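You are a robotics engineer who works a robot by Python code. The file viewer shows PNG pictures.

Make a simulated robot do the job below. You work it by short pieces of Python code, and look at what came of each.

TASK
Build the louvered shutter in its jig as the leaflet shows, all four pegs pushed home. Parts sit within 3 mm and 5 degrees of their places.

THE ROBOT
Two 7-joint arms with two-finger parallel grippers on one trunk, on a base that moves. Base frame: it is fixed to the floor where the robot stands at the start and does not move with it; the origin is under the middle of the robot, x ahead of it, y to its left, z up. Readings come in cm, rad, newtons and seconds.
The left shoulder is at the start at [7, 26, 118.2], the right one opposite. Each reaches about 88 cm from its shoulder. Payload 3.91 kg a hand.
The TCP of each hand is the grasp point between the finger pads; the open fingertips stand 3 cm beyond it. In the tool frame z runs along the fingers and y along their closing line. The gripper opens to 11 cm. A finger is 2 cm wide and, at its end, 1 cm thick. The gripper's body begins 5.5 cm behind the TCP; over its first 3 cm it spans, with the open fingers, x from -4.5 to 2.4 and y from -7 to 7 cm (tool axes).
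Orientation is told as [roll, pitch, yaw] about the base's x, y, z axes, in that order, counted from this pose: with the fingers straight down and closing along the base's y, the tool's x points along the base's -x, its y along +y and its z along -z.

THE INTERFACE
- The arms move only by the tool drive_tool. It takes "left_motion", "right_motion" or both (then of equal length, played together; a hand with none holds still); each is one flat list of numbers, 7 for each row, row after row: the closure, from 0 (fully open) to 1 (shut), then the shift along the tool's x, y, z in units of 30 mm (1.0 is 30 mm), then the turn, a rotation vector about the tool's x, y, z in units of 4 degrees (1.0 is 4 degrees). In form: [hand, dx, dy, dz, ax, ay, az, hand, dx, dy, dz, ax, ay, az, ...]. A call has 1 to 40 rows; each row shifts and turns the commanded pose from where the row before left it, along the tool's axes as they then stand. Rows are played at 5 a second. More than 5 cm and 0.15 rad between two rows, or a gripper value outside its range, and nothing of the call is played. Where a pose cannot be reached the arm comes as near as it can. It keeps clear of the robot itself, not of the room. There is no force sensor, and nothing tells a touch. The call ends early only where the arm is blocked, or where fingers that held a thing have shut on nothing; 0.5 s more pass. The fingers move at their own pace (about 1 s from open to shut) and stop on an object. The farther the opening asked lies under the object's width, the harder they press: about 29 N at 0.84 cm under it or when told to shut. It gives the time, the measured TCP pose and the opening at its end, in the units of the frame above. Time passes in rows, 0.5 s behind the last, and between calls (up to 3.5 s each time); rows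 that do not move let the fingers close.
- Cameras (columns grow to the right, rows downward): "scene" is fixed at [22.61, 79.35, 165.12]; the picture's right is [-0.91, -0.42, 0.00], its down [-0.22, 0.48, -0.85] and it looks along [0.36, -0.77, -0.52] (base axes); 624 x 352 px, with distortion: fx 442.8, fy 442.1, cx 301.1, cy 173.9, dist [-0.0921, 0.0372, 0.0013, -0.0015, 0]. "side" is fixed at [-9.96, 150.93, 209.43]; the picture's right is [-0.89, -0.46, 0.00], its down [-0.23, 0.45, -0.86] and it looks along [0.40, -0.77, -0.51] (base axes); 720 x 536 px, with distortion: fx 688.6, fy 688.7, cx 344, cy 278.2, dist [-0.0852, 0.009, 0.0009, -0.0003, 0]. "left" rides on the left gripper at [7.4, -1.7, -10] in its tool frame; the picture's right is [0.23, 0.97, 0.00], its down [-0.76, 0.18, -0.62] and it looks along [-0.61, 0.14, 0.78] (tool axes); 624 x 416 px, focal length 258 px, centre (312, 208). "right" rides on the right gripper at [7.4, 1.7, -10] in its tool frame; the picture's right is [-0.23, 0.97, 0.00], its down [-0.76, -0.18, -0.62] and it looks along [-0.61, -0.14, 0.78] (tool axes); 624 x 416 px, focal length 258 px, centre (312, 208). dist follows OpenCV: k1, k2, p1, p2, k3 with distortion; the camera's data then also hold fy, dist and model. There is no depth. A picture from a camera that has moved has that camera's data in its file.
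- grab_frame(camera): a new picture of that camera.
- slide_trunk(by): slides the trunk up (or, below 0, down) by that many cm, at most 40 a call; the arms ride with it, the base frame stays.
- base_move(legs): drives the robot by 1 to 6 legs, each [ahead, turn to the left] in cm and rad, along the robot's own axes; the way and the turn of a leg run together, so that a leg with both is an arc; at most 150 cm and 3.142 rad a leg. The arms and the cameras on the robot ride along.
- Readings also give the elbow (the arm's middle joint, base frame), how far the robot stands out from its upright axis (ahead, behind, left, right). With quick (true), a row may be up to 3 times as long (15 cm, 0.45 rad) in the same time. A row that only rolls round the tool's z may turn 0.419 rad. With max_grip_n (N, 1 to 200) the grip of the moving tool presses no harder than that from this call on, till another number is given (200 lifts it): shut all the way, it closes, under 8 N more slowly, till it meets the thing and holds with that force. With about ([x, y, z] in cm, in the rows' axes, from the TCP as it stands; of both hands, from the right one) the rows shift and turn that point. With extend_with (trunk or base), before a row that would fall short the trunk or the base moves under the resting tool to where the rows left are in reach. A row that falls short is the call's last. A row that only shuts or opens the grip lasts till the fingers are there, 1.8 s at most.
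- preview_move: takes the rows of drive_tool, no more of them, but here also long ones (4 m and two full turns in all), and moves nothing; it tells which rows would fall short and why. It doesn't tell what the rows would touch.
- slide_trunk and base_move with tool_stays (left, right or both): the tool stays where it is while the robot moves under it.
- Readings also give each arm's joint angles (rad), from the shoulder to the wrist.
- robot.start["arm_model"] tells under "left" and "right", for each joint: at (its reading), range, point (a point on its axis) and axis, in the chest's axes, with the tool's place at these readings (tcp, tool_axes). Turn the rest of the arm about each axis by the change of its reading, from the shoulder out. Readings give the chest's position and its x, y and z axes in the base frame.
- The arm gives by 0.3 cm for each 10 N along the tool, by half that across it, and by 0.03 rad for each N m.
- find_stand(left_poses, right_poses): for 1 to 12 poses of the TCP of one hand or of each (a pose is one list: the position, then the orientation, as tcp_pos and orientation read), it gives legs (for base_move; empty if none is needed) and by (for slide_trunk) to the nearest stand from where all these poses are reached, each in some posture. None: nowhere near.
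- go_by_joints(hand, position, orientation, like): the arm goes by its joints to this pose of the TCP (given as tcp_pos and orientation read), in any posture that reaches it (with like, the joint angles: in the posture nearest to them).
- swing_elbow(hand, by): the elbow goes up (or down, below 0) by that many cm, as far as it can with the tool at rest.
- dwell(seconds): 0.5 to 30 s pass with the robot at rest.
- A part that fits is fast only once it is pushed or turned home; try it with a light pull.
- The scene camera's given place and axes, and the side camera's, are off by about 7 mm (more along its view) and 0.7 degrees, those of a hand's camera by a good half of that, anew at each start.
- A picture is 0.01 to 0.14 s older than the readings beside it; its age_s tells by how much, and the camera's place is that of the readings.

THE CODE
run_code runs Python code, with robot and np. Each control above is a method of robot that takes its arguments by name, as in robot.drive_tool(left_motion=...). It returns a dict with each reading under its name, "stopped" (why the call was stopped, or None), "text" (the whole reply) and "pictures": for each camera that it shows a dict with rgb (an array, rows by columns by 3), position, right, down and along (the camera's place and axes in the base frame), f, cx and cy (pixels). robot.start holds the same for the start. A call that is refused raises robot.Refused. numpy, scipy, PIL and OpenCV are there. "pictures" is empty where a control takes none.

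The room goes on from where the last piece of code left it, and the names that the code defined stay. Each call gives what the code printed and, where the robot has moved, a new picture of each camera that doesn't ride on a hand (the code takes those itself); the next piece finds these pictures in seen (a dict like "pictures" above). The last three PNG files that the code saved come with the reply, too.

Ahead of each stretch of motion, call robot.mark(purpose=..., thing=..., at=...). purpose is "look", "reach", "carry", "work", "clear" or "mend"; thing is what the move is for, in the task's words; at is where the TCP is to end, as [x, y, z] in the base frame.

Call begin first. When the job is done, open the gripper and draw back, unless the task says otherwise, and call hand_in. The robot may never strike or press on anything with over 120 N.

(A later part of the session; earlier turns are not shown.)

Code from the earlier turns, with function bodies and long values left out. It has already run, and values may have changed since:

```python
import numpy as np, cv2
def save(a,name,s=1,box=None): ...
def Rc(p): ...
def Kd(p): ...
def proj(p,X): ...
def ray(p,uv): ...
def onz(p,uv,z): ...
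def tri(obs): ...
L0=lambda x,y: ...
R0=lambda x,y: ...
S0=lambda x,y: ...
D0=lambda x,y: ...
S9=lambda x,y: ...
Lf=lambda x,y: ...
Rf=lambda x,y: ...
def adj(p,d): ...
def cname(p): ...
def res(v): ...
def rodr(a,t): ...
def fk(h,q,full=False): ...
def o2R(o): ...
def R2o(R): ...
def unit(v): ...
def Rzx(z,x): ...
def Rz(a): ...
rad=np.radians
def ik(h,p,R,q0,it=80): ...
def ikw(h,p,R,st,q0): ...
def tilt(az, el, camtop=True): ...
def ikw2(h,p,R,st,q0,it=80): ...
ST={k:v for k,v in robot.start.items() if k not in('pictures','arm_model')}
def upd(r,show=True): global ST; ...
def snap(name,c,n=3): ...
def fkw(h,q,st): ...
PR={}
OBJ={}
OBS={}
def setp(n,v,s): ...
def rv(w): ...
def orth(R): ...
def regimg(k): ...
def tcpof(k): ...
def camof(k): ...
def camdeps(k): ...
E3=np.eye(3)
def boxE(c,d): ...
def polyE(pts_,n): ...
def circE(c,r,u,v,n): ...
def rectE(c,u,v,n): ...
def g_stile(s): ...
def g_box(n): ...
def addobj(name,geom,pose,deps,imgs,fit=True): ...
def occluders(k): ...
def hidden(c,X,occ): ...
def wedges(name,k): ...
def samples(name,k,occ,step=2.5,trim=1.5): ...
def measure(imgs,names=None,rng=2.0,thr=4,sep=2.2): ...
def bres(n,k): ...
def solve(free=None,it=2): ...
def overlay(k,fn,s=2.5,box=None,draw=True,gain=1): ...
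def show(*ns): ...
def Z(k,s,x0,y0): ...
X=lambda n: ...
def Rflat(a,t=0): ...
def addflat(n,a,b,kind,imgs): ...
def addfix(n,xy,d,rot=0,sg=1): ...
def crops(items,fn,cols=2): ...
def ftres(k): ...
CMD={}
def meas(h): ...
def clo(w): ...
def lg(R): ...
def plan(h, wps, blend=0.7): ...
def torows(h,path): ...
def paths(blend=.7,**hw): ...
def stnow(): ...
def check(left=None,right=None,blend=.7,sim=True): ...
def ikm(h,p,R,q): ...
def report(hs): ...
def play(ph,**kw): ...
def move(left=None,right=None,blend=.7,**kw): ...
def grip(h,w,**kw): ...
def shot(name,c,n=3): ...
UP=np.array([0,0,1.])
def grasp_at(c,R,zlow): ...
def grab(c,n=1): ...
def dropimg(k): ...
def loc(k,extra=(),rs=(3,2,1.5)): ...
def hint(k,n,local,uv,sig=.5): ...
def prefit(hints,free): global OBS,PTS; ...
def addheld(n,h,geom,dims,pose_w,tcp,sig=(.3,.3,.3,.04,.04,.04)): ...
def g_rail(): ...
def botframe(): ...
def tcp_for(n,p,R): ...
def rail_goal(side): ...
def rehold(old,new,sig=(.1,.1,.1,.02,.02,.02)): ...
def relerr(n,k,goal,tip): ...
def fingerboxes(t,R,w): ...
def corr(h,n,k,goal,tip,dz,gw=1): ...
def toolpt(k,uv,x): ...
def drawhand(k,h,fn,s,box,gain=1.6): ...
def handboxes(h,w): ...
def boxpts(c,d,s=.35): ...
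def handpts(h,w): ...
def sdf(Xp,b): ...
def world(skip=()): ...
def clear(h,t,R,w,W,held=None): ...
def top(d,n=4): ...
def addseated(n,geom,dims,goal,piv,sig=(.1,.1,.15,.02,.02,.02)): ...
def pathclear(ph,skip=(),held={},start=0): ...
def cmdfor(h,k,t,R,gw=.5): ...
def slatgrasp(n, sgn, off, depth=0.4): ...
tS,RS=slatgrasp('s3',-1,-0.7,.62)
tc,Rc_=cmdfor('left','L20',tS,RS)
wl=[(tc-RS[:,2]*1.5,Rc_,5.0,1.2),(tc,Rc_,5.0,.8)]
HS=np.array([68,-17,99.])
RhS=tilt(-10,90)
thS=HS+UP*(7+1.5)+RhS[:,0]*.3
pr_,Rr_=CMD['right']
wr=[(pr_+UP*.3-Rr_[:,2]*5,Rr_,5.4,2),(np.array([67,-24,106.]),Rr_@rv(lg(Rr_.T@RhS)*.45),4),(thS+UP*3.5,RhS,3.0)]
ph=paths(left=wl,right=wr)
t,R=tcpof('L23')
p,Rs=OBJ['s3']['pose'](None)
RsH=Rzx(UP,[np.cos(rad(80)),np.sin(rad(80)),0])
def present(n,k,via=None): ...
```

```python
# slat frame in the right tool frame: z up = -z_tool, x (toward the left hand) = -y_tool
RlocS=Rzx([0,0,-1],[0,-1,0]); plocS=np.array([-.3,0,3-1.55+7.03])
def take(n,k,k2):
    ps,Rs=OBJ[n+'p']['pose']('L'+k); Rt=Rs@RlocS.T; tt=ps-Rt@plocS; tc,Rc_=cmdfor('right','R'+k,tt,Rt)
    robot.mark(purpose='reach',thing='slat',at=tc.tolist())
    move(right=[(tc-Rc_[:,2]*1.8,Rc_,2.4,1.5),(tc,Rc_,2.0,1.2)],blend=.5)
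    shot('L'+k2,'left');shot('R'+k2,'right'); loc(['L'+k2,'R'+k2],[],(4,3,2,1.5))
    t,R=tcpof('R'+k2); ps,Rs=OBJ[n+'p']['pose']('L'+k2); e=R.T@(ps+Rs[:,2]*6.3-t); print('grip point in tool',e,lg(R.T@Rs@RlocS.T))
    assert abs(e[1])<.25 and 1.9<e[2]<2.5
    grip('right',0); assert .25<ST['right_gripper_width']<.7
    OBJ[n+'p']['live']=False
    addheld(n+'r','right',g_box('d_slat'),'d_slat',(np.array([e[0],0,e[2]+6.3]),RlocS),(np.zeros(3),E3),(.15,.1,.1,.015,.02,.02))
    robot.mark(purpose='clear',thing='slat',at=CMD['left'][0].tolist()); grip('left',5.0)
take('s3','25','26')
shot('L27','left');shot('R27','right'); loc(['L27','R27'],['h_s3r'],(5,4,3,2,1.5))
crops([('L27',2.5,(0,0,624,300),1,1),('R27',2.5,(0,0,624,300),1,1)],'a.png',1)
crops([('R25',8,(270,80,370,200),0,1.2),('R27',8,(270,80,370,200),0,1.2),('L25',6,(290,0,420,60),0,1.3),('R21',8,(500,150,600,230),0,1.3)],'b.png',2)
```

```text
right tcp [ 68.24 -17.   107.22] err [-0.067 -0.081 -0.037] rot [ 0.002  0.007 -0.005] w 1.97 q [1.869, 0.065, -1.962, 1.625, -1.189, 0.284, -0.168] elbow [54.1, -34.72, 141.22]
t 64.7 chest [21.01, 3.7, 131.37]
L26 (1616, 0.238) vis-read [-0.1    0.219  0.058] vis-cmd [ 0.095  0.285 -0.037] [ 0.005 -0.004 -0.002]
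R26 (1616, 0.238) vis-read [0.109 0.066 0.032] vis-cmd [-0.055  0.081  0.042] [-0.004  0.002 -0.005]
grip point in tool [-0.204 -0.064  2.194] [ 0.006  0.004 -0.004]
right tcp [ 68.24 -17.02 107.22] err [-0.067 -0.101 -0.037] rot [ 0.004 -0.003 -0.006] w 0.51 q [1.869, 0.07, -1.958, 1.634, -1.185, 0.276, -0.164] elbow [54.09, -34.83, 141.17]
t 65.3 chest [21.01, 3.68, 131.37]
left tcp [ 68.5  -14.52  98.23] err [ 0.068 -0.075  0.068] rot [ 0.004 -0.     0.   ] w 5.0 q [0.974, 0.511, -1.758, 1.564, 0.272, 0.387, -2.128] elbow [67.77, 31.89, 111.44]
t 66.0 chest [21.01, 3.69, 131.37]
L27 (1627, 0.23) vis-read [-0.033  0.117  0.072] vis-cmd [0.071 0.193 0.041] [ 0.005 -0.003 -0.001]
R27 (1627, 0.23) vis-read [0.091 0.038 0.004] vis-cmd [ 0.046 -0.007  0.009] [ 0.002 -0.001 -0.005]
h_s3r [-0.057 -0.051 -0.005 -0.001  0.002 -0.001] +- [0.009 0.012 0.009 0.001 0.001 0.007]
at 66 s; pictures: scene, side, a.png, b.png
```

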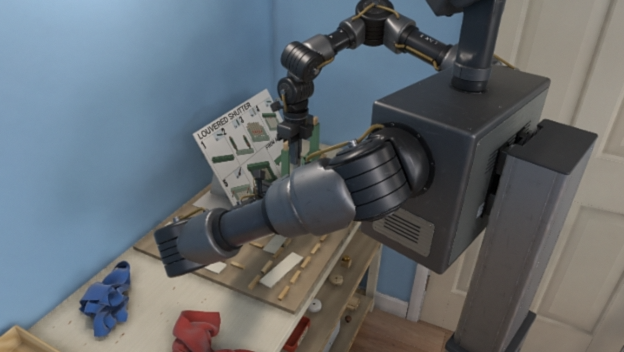

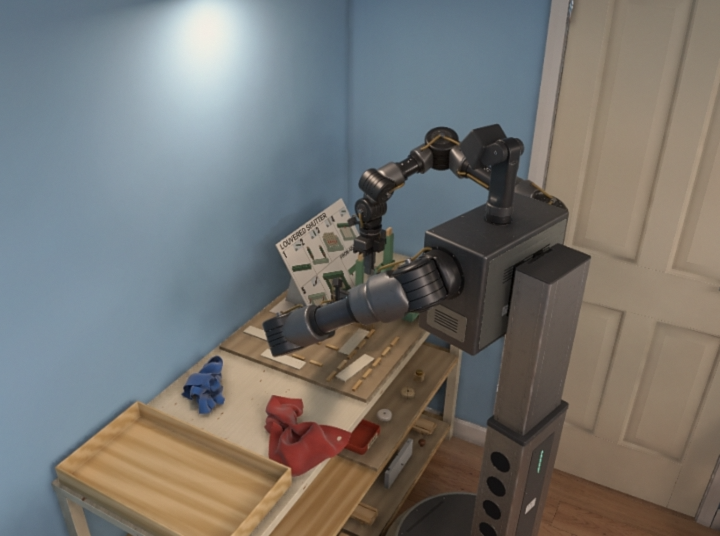

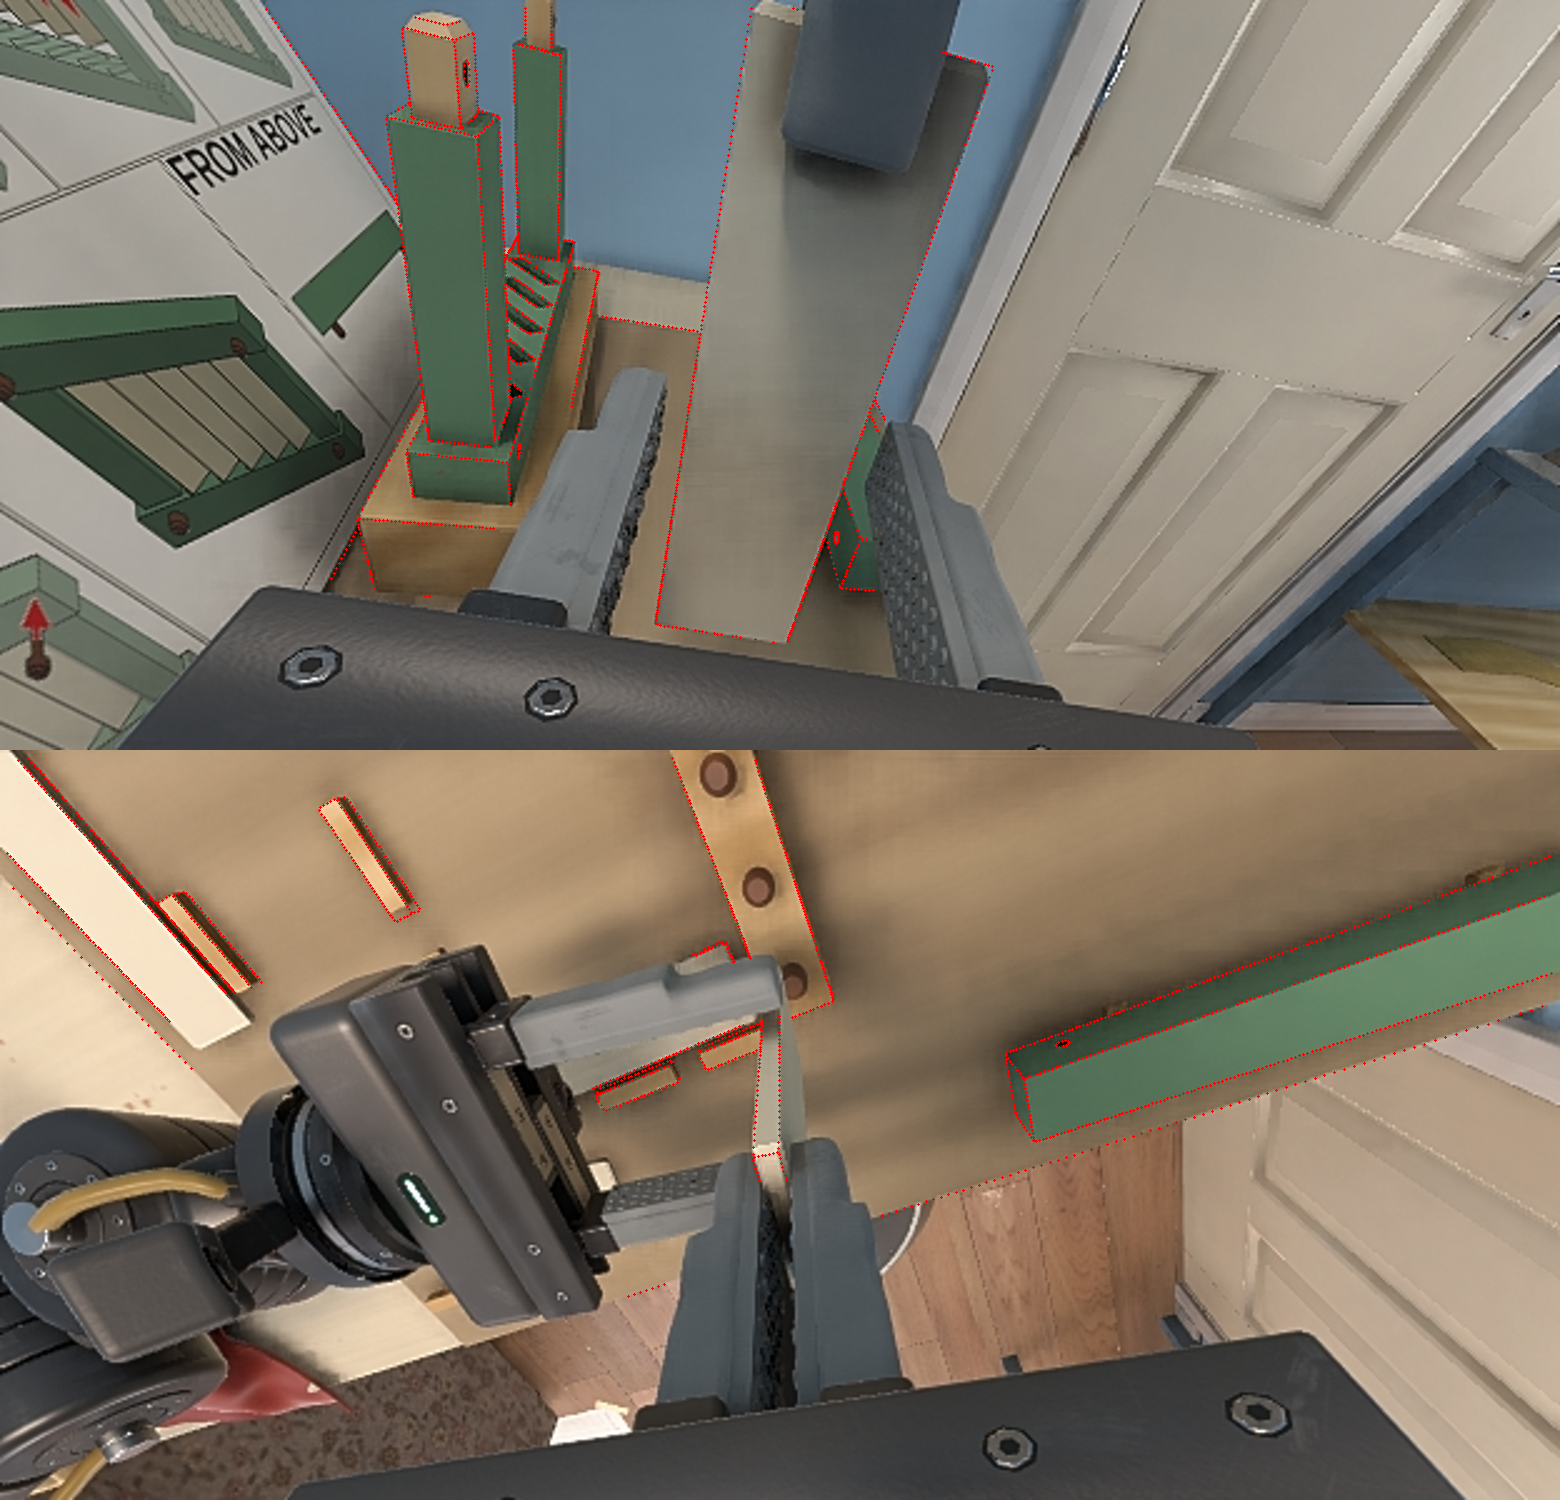

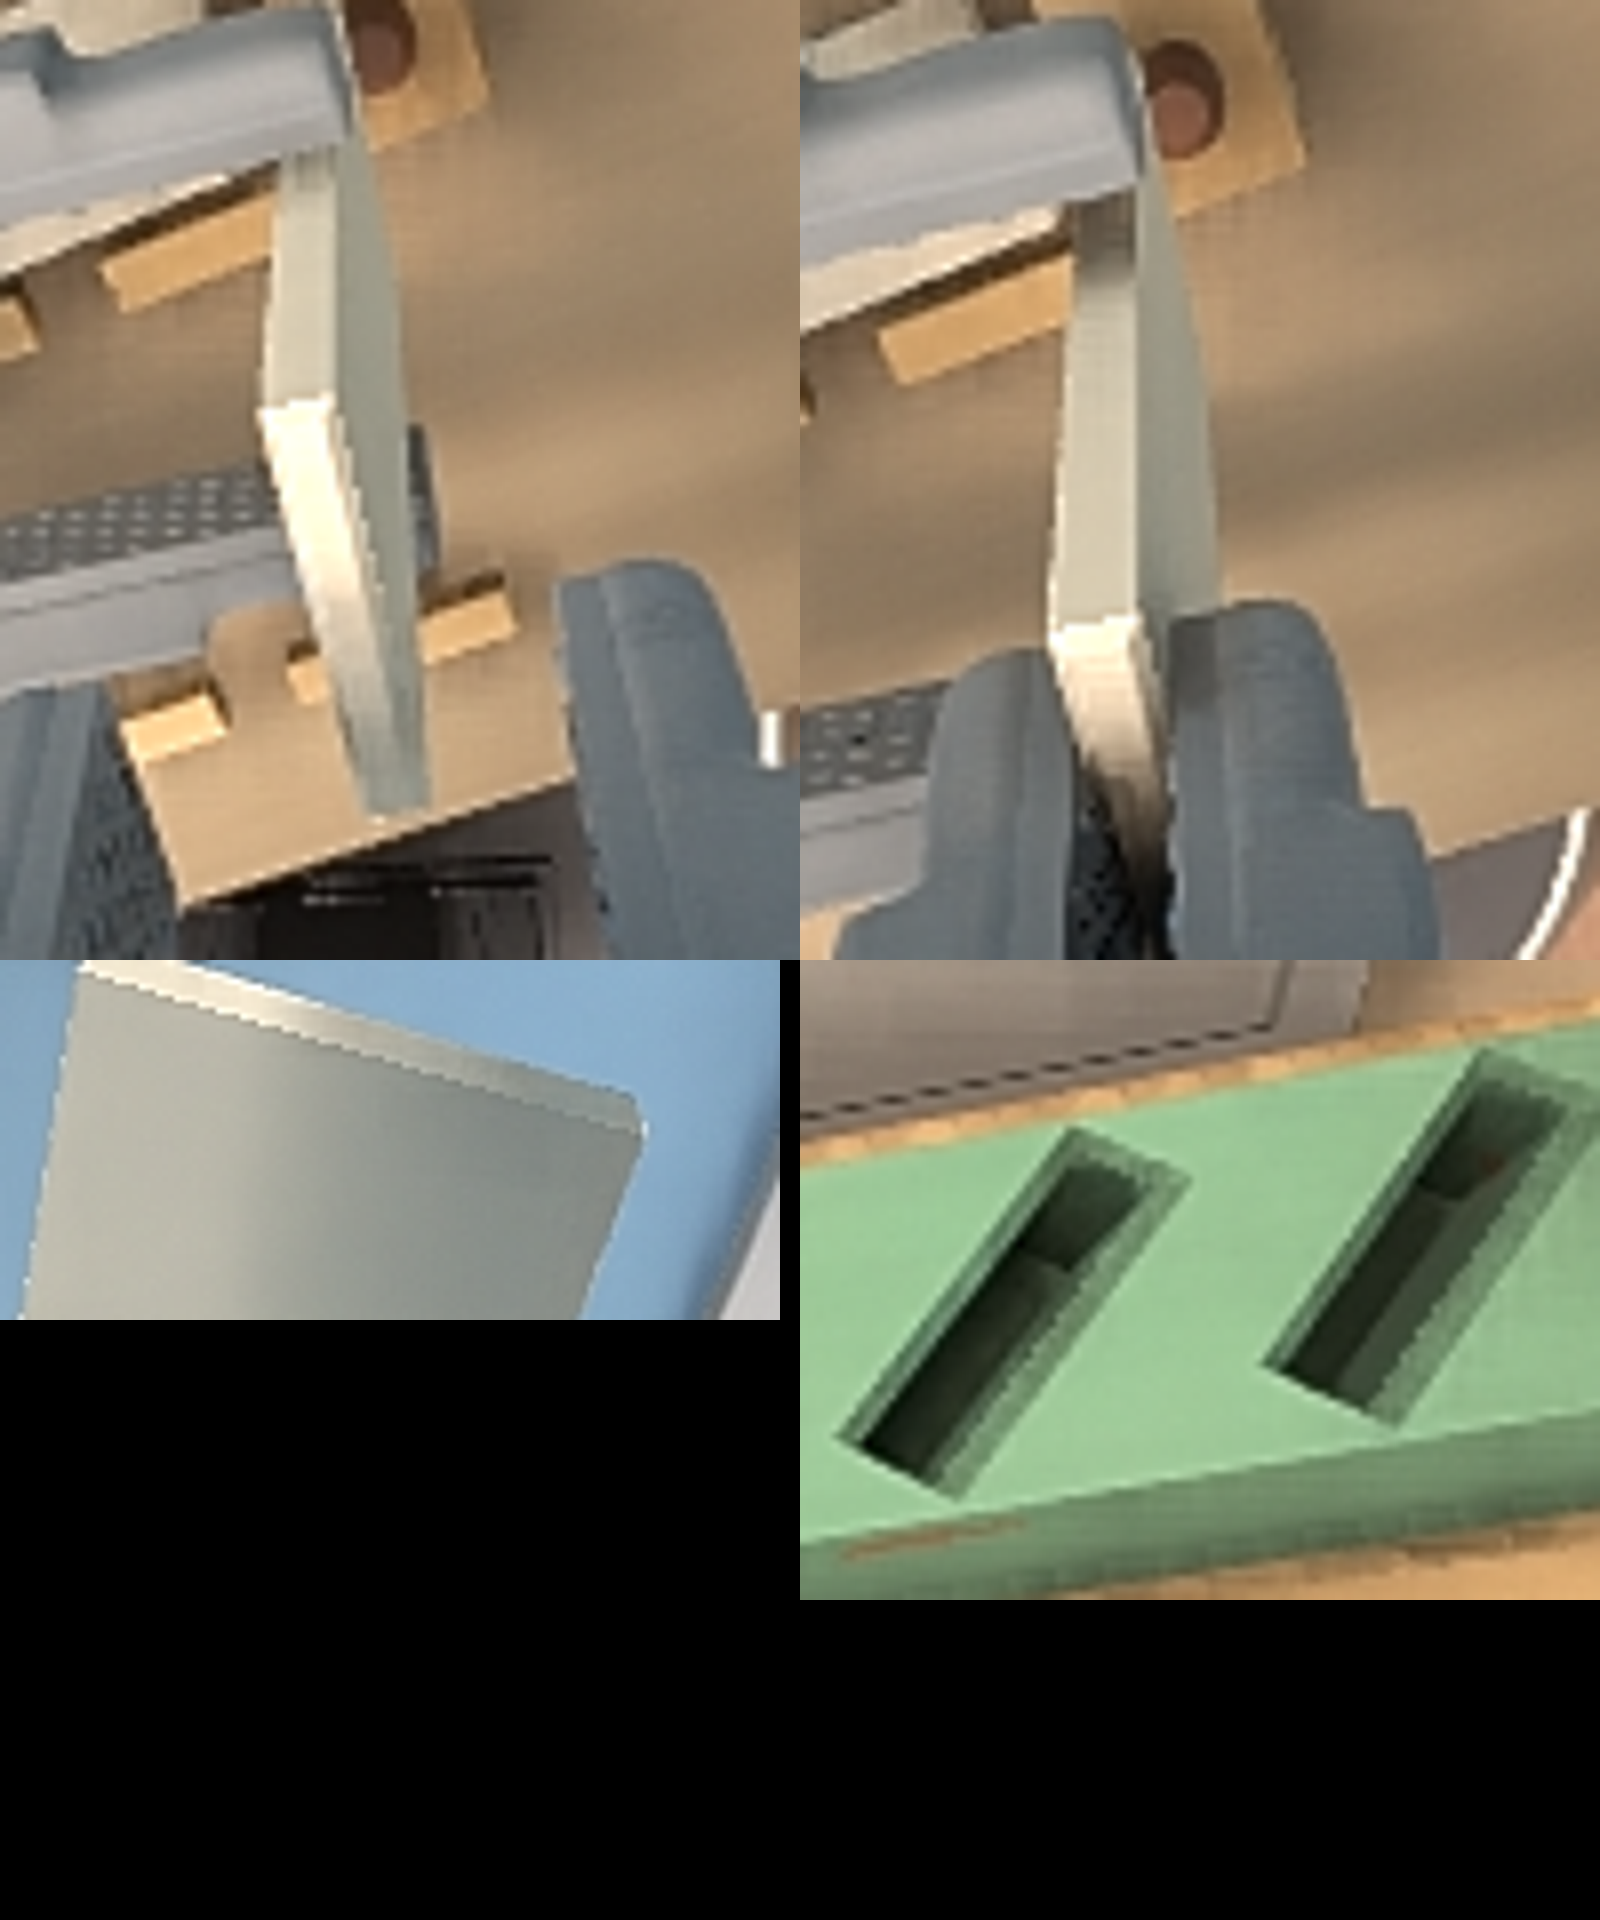

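```python
SLD=1.5
def slat_goal(i):
    pb,Rb=botframe(); a=PR['d_stile'][7]
    return pb+Rb@[0,i*PR['d_stile'][6],7.03-SLD],Rzx(UP,Rb@[np.cos(a),np.sin(a),0])
tipS=np.array([0,0,-7.03])
def slot_path(n,i,ent):
    tI,RI=tcp_for(n+'r',*slat_goal(i)); tI=tI-[-.03,.05,.03]; p0_,R0_=CMD['right']; w=lg(R0_.T@RI); z=tI[2]+SLD
    e=tI+np.array([*ent,0]); e[2]=z+1.5
    return tI,[(p0_+[-.4,-3.5,0],R0_,None,2.5),(e,RI,None,3.5),(np.r_[tI[:2],z+1.1],RI,None,2),(np.r_[tI[:2],z+.45],RI,None,.6)]
tI,wr=slot_path('s3',2,(-5.5,-1.6))
tD,RD_=slatgrasp('s2',-1,3.0,0.0); print(tD)
pl,Rl_=CMD['left']; w=lg(Rl_.T@RD_)
wl=[(pl-Rl_[:,2]*2.5,Rl_,5.0,2),(tD+[0,1,8],Rl_@rv(w*.7),2.0),(tD+UP*1.2,RD_,0.6,2)]
ph=paths(left=wl,right=wr); o=pathclear(ph,held={'right':'s3r'}); check(left=wl,right=wr)
```

```text
[ 68.459 -10.663  86.933]
left clear [('s2', (1.19, 16)), ('rg0', (1.29, 16)), ('rg1', (1.3, 16)), ('board', (1.71, 16)), ('hold', (4.19, 14))]
right clear [('bot', (0.41, 14)), ('rL', (0.65, 13)), ('jig', (2.69, 14)), ('peg1', (3.66, 0)), ('peg2', (3.98, 0))]
hands apart [ 0.6  1.5  4.6  7.3  9.5 11.6 13.9 16.3 17.4 17.1 15.7 14.6 13.6 12.7 11.9 11.3 11.2]
17 rows; every row is in reach
left 5 [ 68.7 -11.2  97. ] [ 1.15  0.6  -1.81  1.77 -0.06  0.07 -2.05] e0.000 m0.75 elbow [ 70.  34. 117.] wrist [ 72.  13. 108.]
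left 11 [68.5 -9.8 94.1] [ 1.43  0.33 -1.84  1.76 -0.85 -0.2  -1.53] e0.000 m0.62 elbow [ 73.  23. 125.] wrist [ 71.   1. 118.]
left 16 [ 68.5 -10.7  88.1] [ 1.41 -0.02 -1.95  1.36 -1.17 -0.08 -1.44] e0.000 m0.29 elbow [ 70.  11. 124.] wrist [ 69. -11. 115.]
right 5 [ 69.6 -27.2 107. ] [ 1.87  0.25 -2.03  1.57 -1.19  0.29 -0.07] e0.000 m0.28 elbow [ 51. -41. 141.] wrist [ 68. -26. 133.]
right 11 [ 76.1 -33.5 106.4] [ 1.8   0.18 -2.11  1.12 -1.22  0.42 -0.04] e0.000 m0.25 elbow [ 53. -39. 139.] wrist [ 74. -31. 132.]
right 16 [ 77.  -33.3 105.8] [ 1.78  0.15 -2.11  1.05 -1.22  0.43 -0.07] e0.000 m0.24 elbow [ 54. -38. 138.] wrist [ 75. -31. 132.]
at 66 s; pictures: scene, side
```

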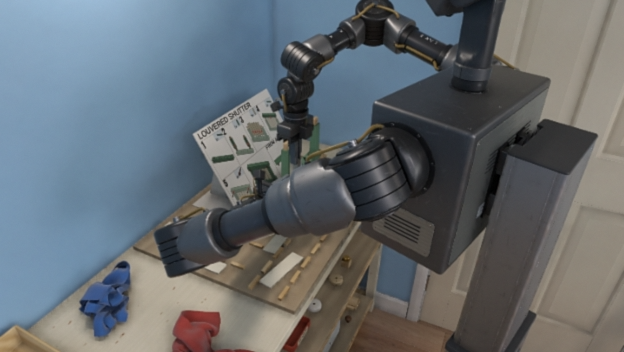

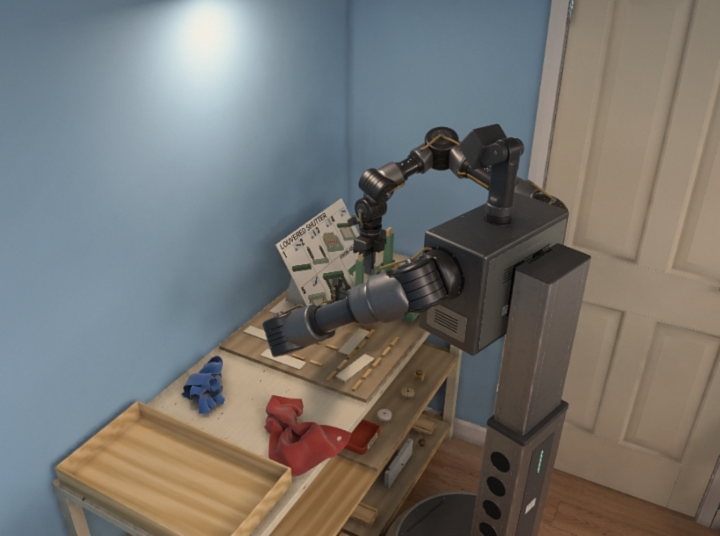

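```python
tI,wr=slot_path('s3',2,(-5,-2.5))
ph=paths(left=wl,right=wr); o=pathclear(ph,held={'right':'s3r'})
robot.mark(purpose='carry',thing='slat',at=tI.tolist()); play(ph)
shot('L28','left');shot('R28','right'); loc(['L28','R28'],['h_s3r'],(5,4,3,2,1.5)); relerr('s3r','R28',slat_goal(2),tipS)
crops([('L28',2.5,(0,0,624,300),1,1),('R28',2.5,(0,0,624,300),1,1)],'a.png',1)
crops([('R28',9,(265,55,355,185),0,1.),('R28',9,(265,55,355,185),1,1.)],'b.png',2)
```

```text
left clear [('s2', (1.19, 16)), ('rg0', (1.29, 16)), ('rg1', (1.3, 16)), ('board', (1.71, 16)), ('hold', (4.19, 14))]
right clear [('bot', (0.41, 14)), ('rL', (0.65, 13)), ('jig', (2.69, 14)), ('peg1', (3.66, 0)), ('peg2', (3.98, 0))]
hands apart [ 0.6  1.5  4.7  7.4  9.7 11.9 14.4 16.9 18.1 17.7 16.1 14.7 13.6 12.7 11.9 11.3 11.2]
left tcp [ 68.58 -10.6   88.31] err [0.121 0.063 0.177] rot [ 0.003 -0.    -0.002] w 0.77 q [1.506, -0.059, -2.126, 1.407, -1.018, 0.023, -1.349] elbow [69.89, 9.34, 127.18]
right tcp [ 76.9  -33.22 105.77] err [-0.053  0.042  0.013] rot [0.002 0.003 0.002] w 0.51 q [1.78, 0.148, -2.1, 1.056, -1.229, 0.426, -0.07] elbow [53.94, -38.08, 137.41]
t 69.6 chest [21.19, 3.51, 131.35]
L28 (2037, 0.242) vis-read [ 0.062 -0.06   0.091] vis-cmd [0.125 0.07  0.183] [ 0.003  0.001 -0.002]
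R28 (2037, 0.242) vis-read [ 0.11  -0.052  0.028] vis-cmd [-0.042  0.001 -0.025] [ 0.002  0.003 -0.   ]
h_s3r [-0.045 -0.064 -0.006 -0.002  0.003  0.007] +- [0.006 0.01  0.004 0.001 0.001 0.006]
tip err [-0.035 -0.028  1.897] rot [ 0.001  0.003 -0.009]
at 70 s; pictures: scene, side, a.png, b.png
```

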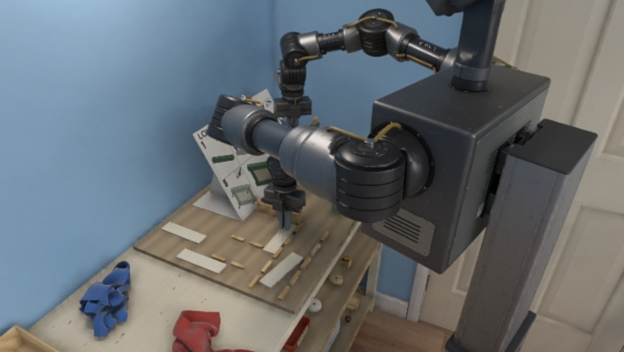

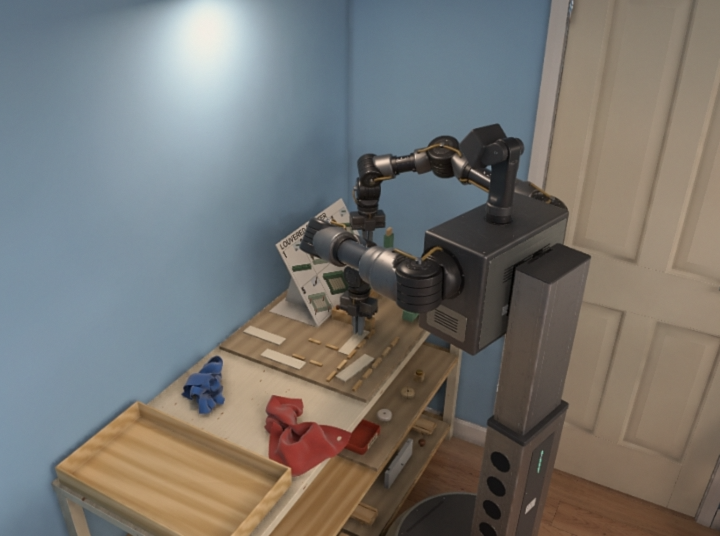

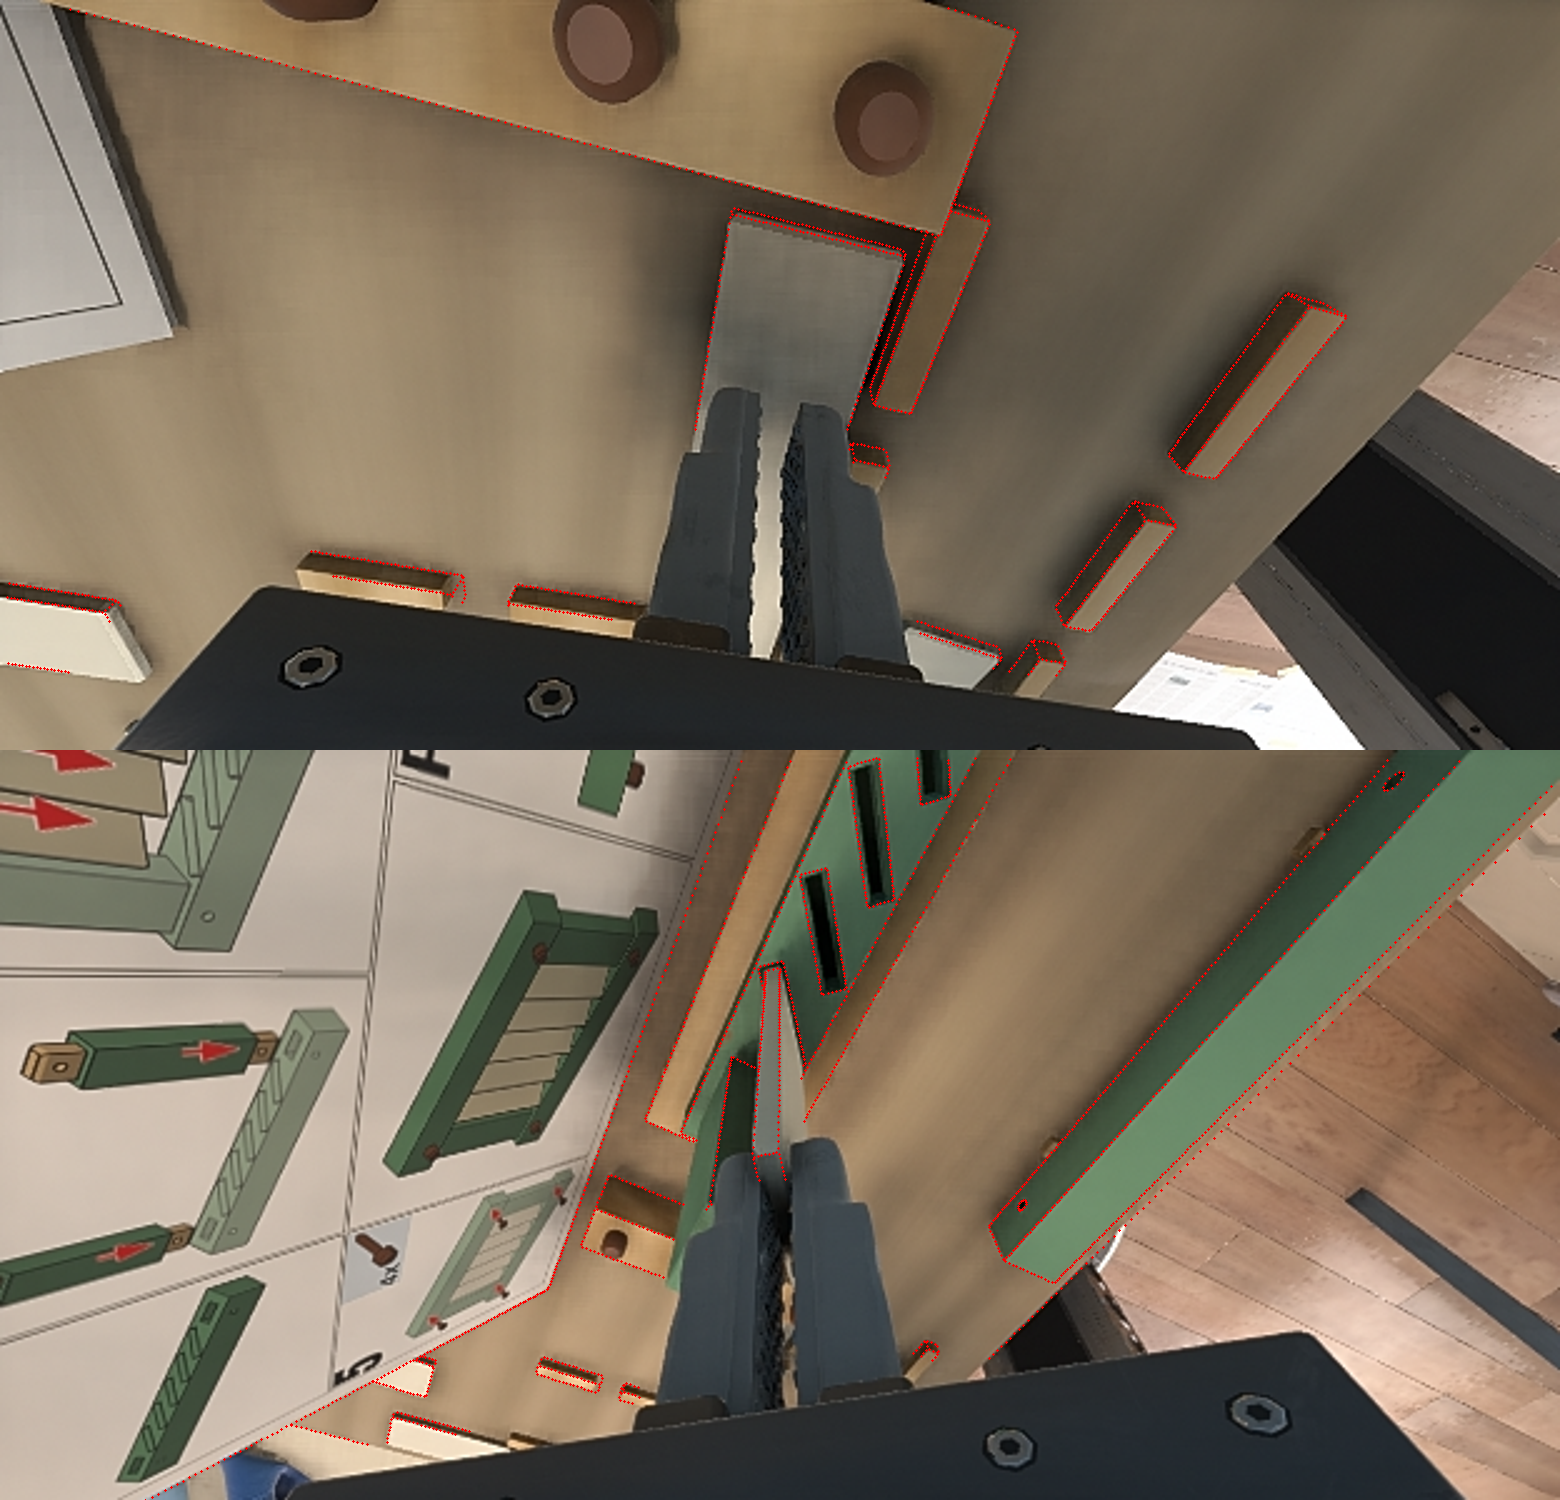

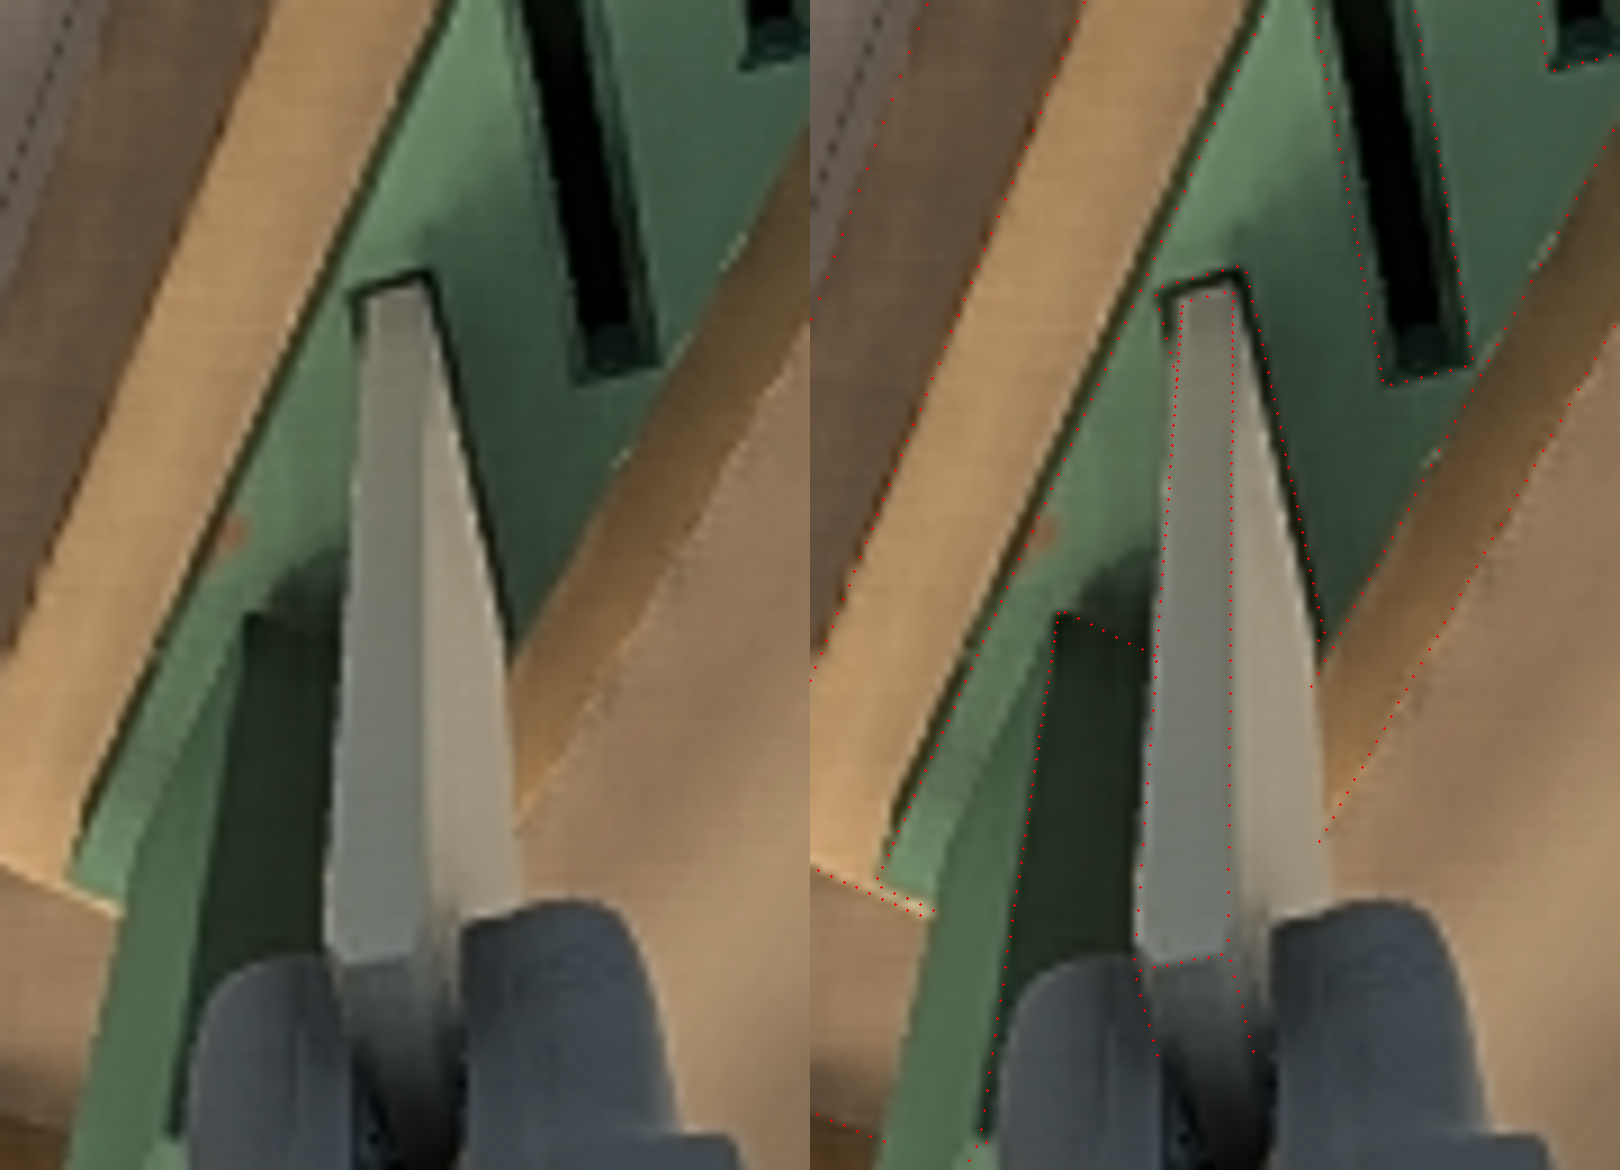

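```python
def seat_slat(n,i,k,k2,over=.3):
    pn,Rn=corr('right',n+'r','R'+k,slat_goal(i),tipS,SLD-.1,.5)
    robot.mark(purpose='work',thing='slat',at=(pn-UP*(SLD-.1)).tolist())
    move(right=[(pn,Rn,None,.4),(pn-UP*(SLD-.1+over),Rn,None,.45)],blend=.4)
    rehold(n+'r',n+'s',(.1,.05,.3,.01,.02,.02))
    shot('R'+k2,'right'); loc('R'+k2,['h_'+n+'s'],(5,4,3,2,1.5)); return relerr(n+'s','R'+k2,slat_goal(i),tipS)
seat_slat('s3',2,'28','29')
crops([('R29',9,(265,55,355,185),0,1.),('R29',9,(265,55,355,185),1,1.)],'b.png',2)
```

```text
right tcp [ 76.94 -32.99 103.78] err [-0.028  0.237  0.219] rot [-0.002 -0.    -0.002] w 0.51 q [1.745, 0.145, -2.103, 1.047, -1.204, 0.4, -0.065] elbow [53.86, -37.89, 136.34]
t 71.4 chest [21.0, 3.67, 131.31]
R29 (1064, 0.212) vis-read [ 0.027 -0.078  0.025] vis-cmd [-0.073  0.168  0.283] [-0.001 -0.    -0.005]
h_s3s [ 0.135  0.027 -0.362  0.002 -0.006  0.016] +- [0.072 0.031 0.18  0.004 0.013 0.014]
tip err [0.065 0.04  0.369] rot [ 0.004  0.    -0.025]
at 71 s; pictures: scene, side, b.png
```

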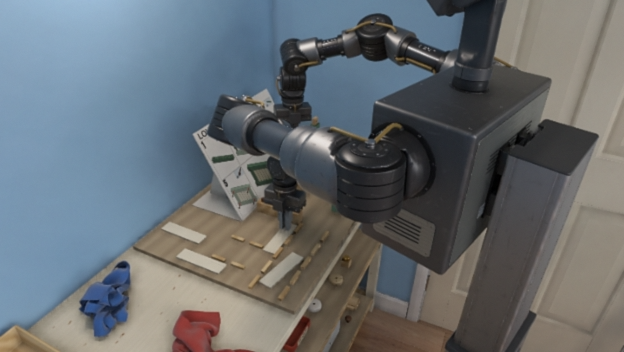

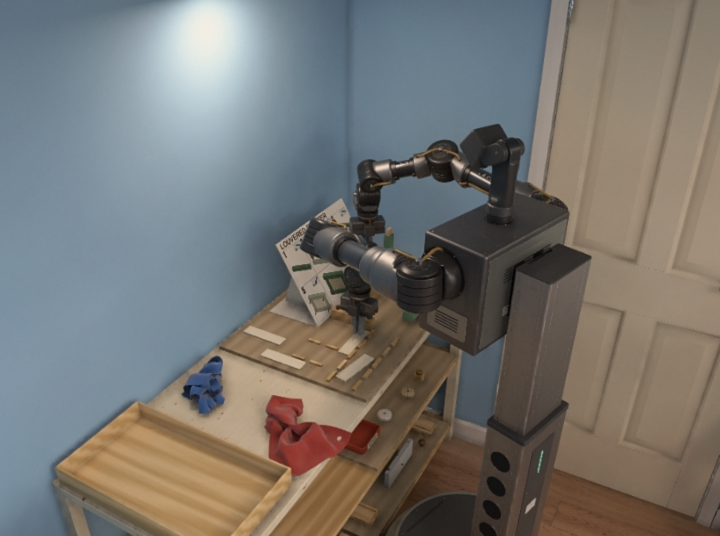

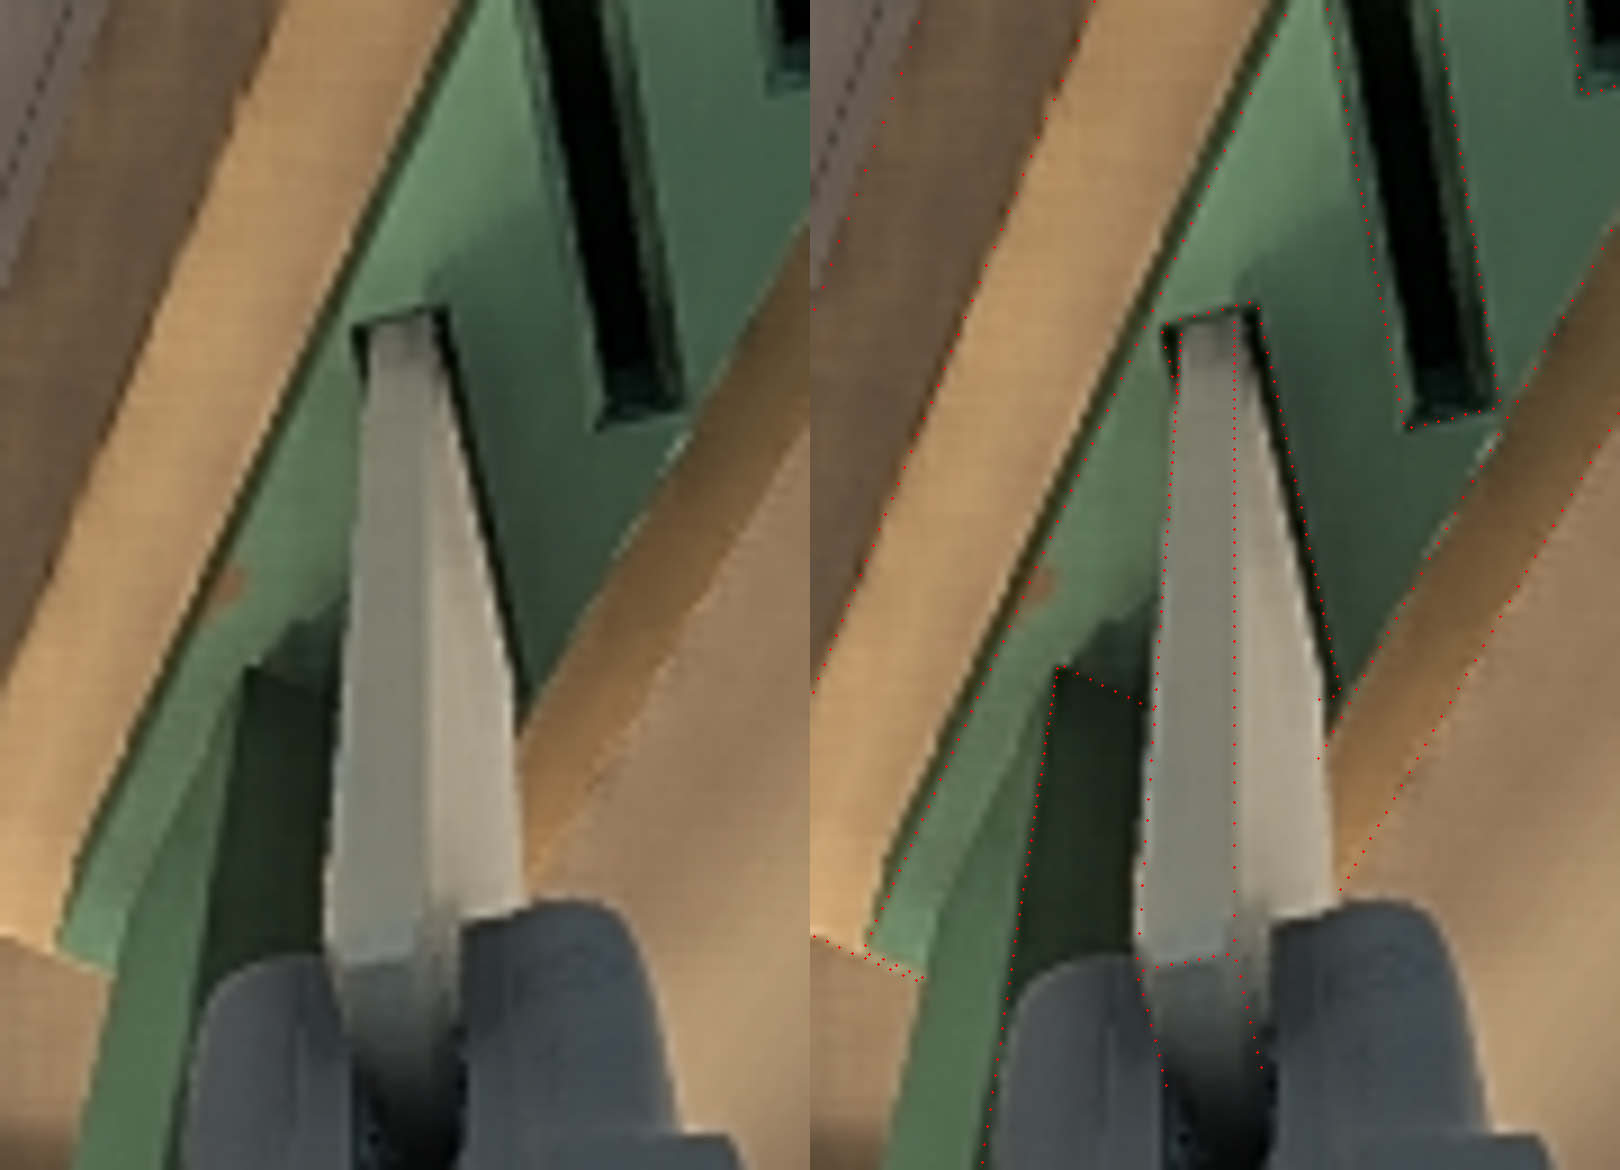

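```python
def seat_slat(n,i,k,k2,over=.25):
    pn,Rn=corr('right',n+'r','R'+k,slat_goal(i),tipS,SLD-.1,.5)
    robot.mark(purpose='work',thing='slat',at=(pn-UP*(SLD-.1)).tolist())
    move(right=[(pn,Rn,None,.4),(pn-UP*(SLD-.1+over),Rn,None,.45)],blend=.4)
    rehold(n+'r',n+'s',(.003,.05,.3,.01,.001,.005))
    shot('R'+k2,'right'); loc('R'+k2,['h_'+n+'s'],(5,4,3,2,1.5)); return relerr(n+'s','R'+k2,slat_goal(i),tipS)
OBS.pop(('s3s','R29'),None); OBJ['s3s']['fit']=False
def release_slat(n,i,k):
    p,R=CMD['right']; robot.mark(purpose='clear',thing='slat',at=(p+UP*4).tolist())
    play({'right':[(p+UP*.22,R,1.),(p+UP*.22,R,clo(1.4))]}); OBJ[n+'s']['live']=False
    addseated('S%d'%i,g_box('d_slat'),'d_slat',lambda:slat_goal(i),np.array([0,0,-6.2]),(.015,.015,.05,.03,.03,.01))
    shot('R'+k,'right'); loc('R'+k,['p_S%d'%i],(6,4,3,2,1.5))
release_slat('s3',2,'30')
crops([('R30',9,(265,55,355,185),0,1.),('R30',9,(265,55,355,185),1,1.)],'b.png',2)
```

```text
right tcp [ 76.86 -33.21 103.59] err [-0.108  0.017 -0.191] rot [ 0.003  0.003 -0.003] w 1.36 q [1.745, 0.147, -2.101, 1.047, -1.206, 0.401, -0.066] elbow [54.1, -38.26, 136.31]
t 72.3 chest [21.04, 3.66, 131.21]
R30 (1105, 0.244) vis-read [ 0.049 -0.048  0.07 ] vis-cmd [-0.086  0.043  0.048] [ 0.002  0.003 -0.005]
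p_S2 [ 0.005 -0.007 -0.116 -0.011 -0.008  0.003] +- [0.013 0.015 0.041 0.002 0.001 0.004]
at 72 s; pictures: scene, side, b.png
```

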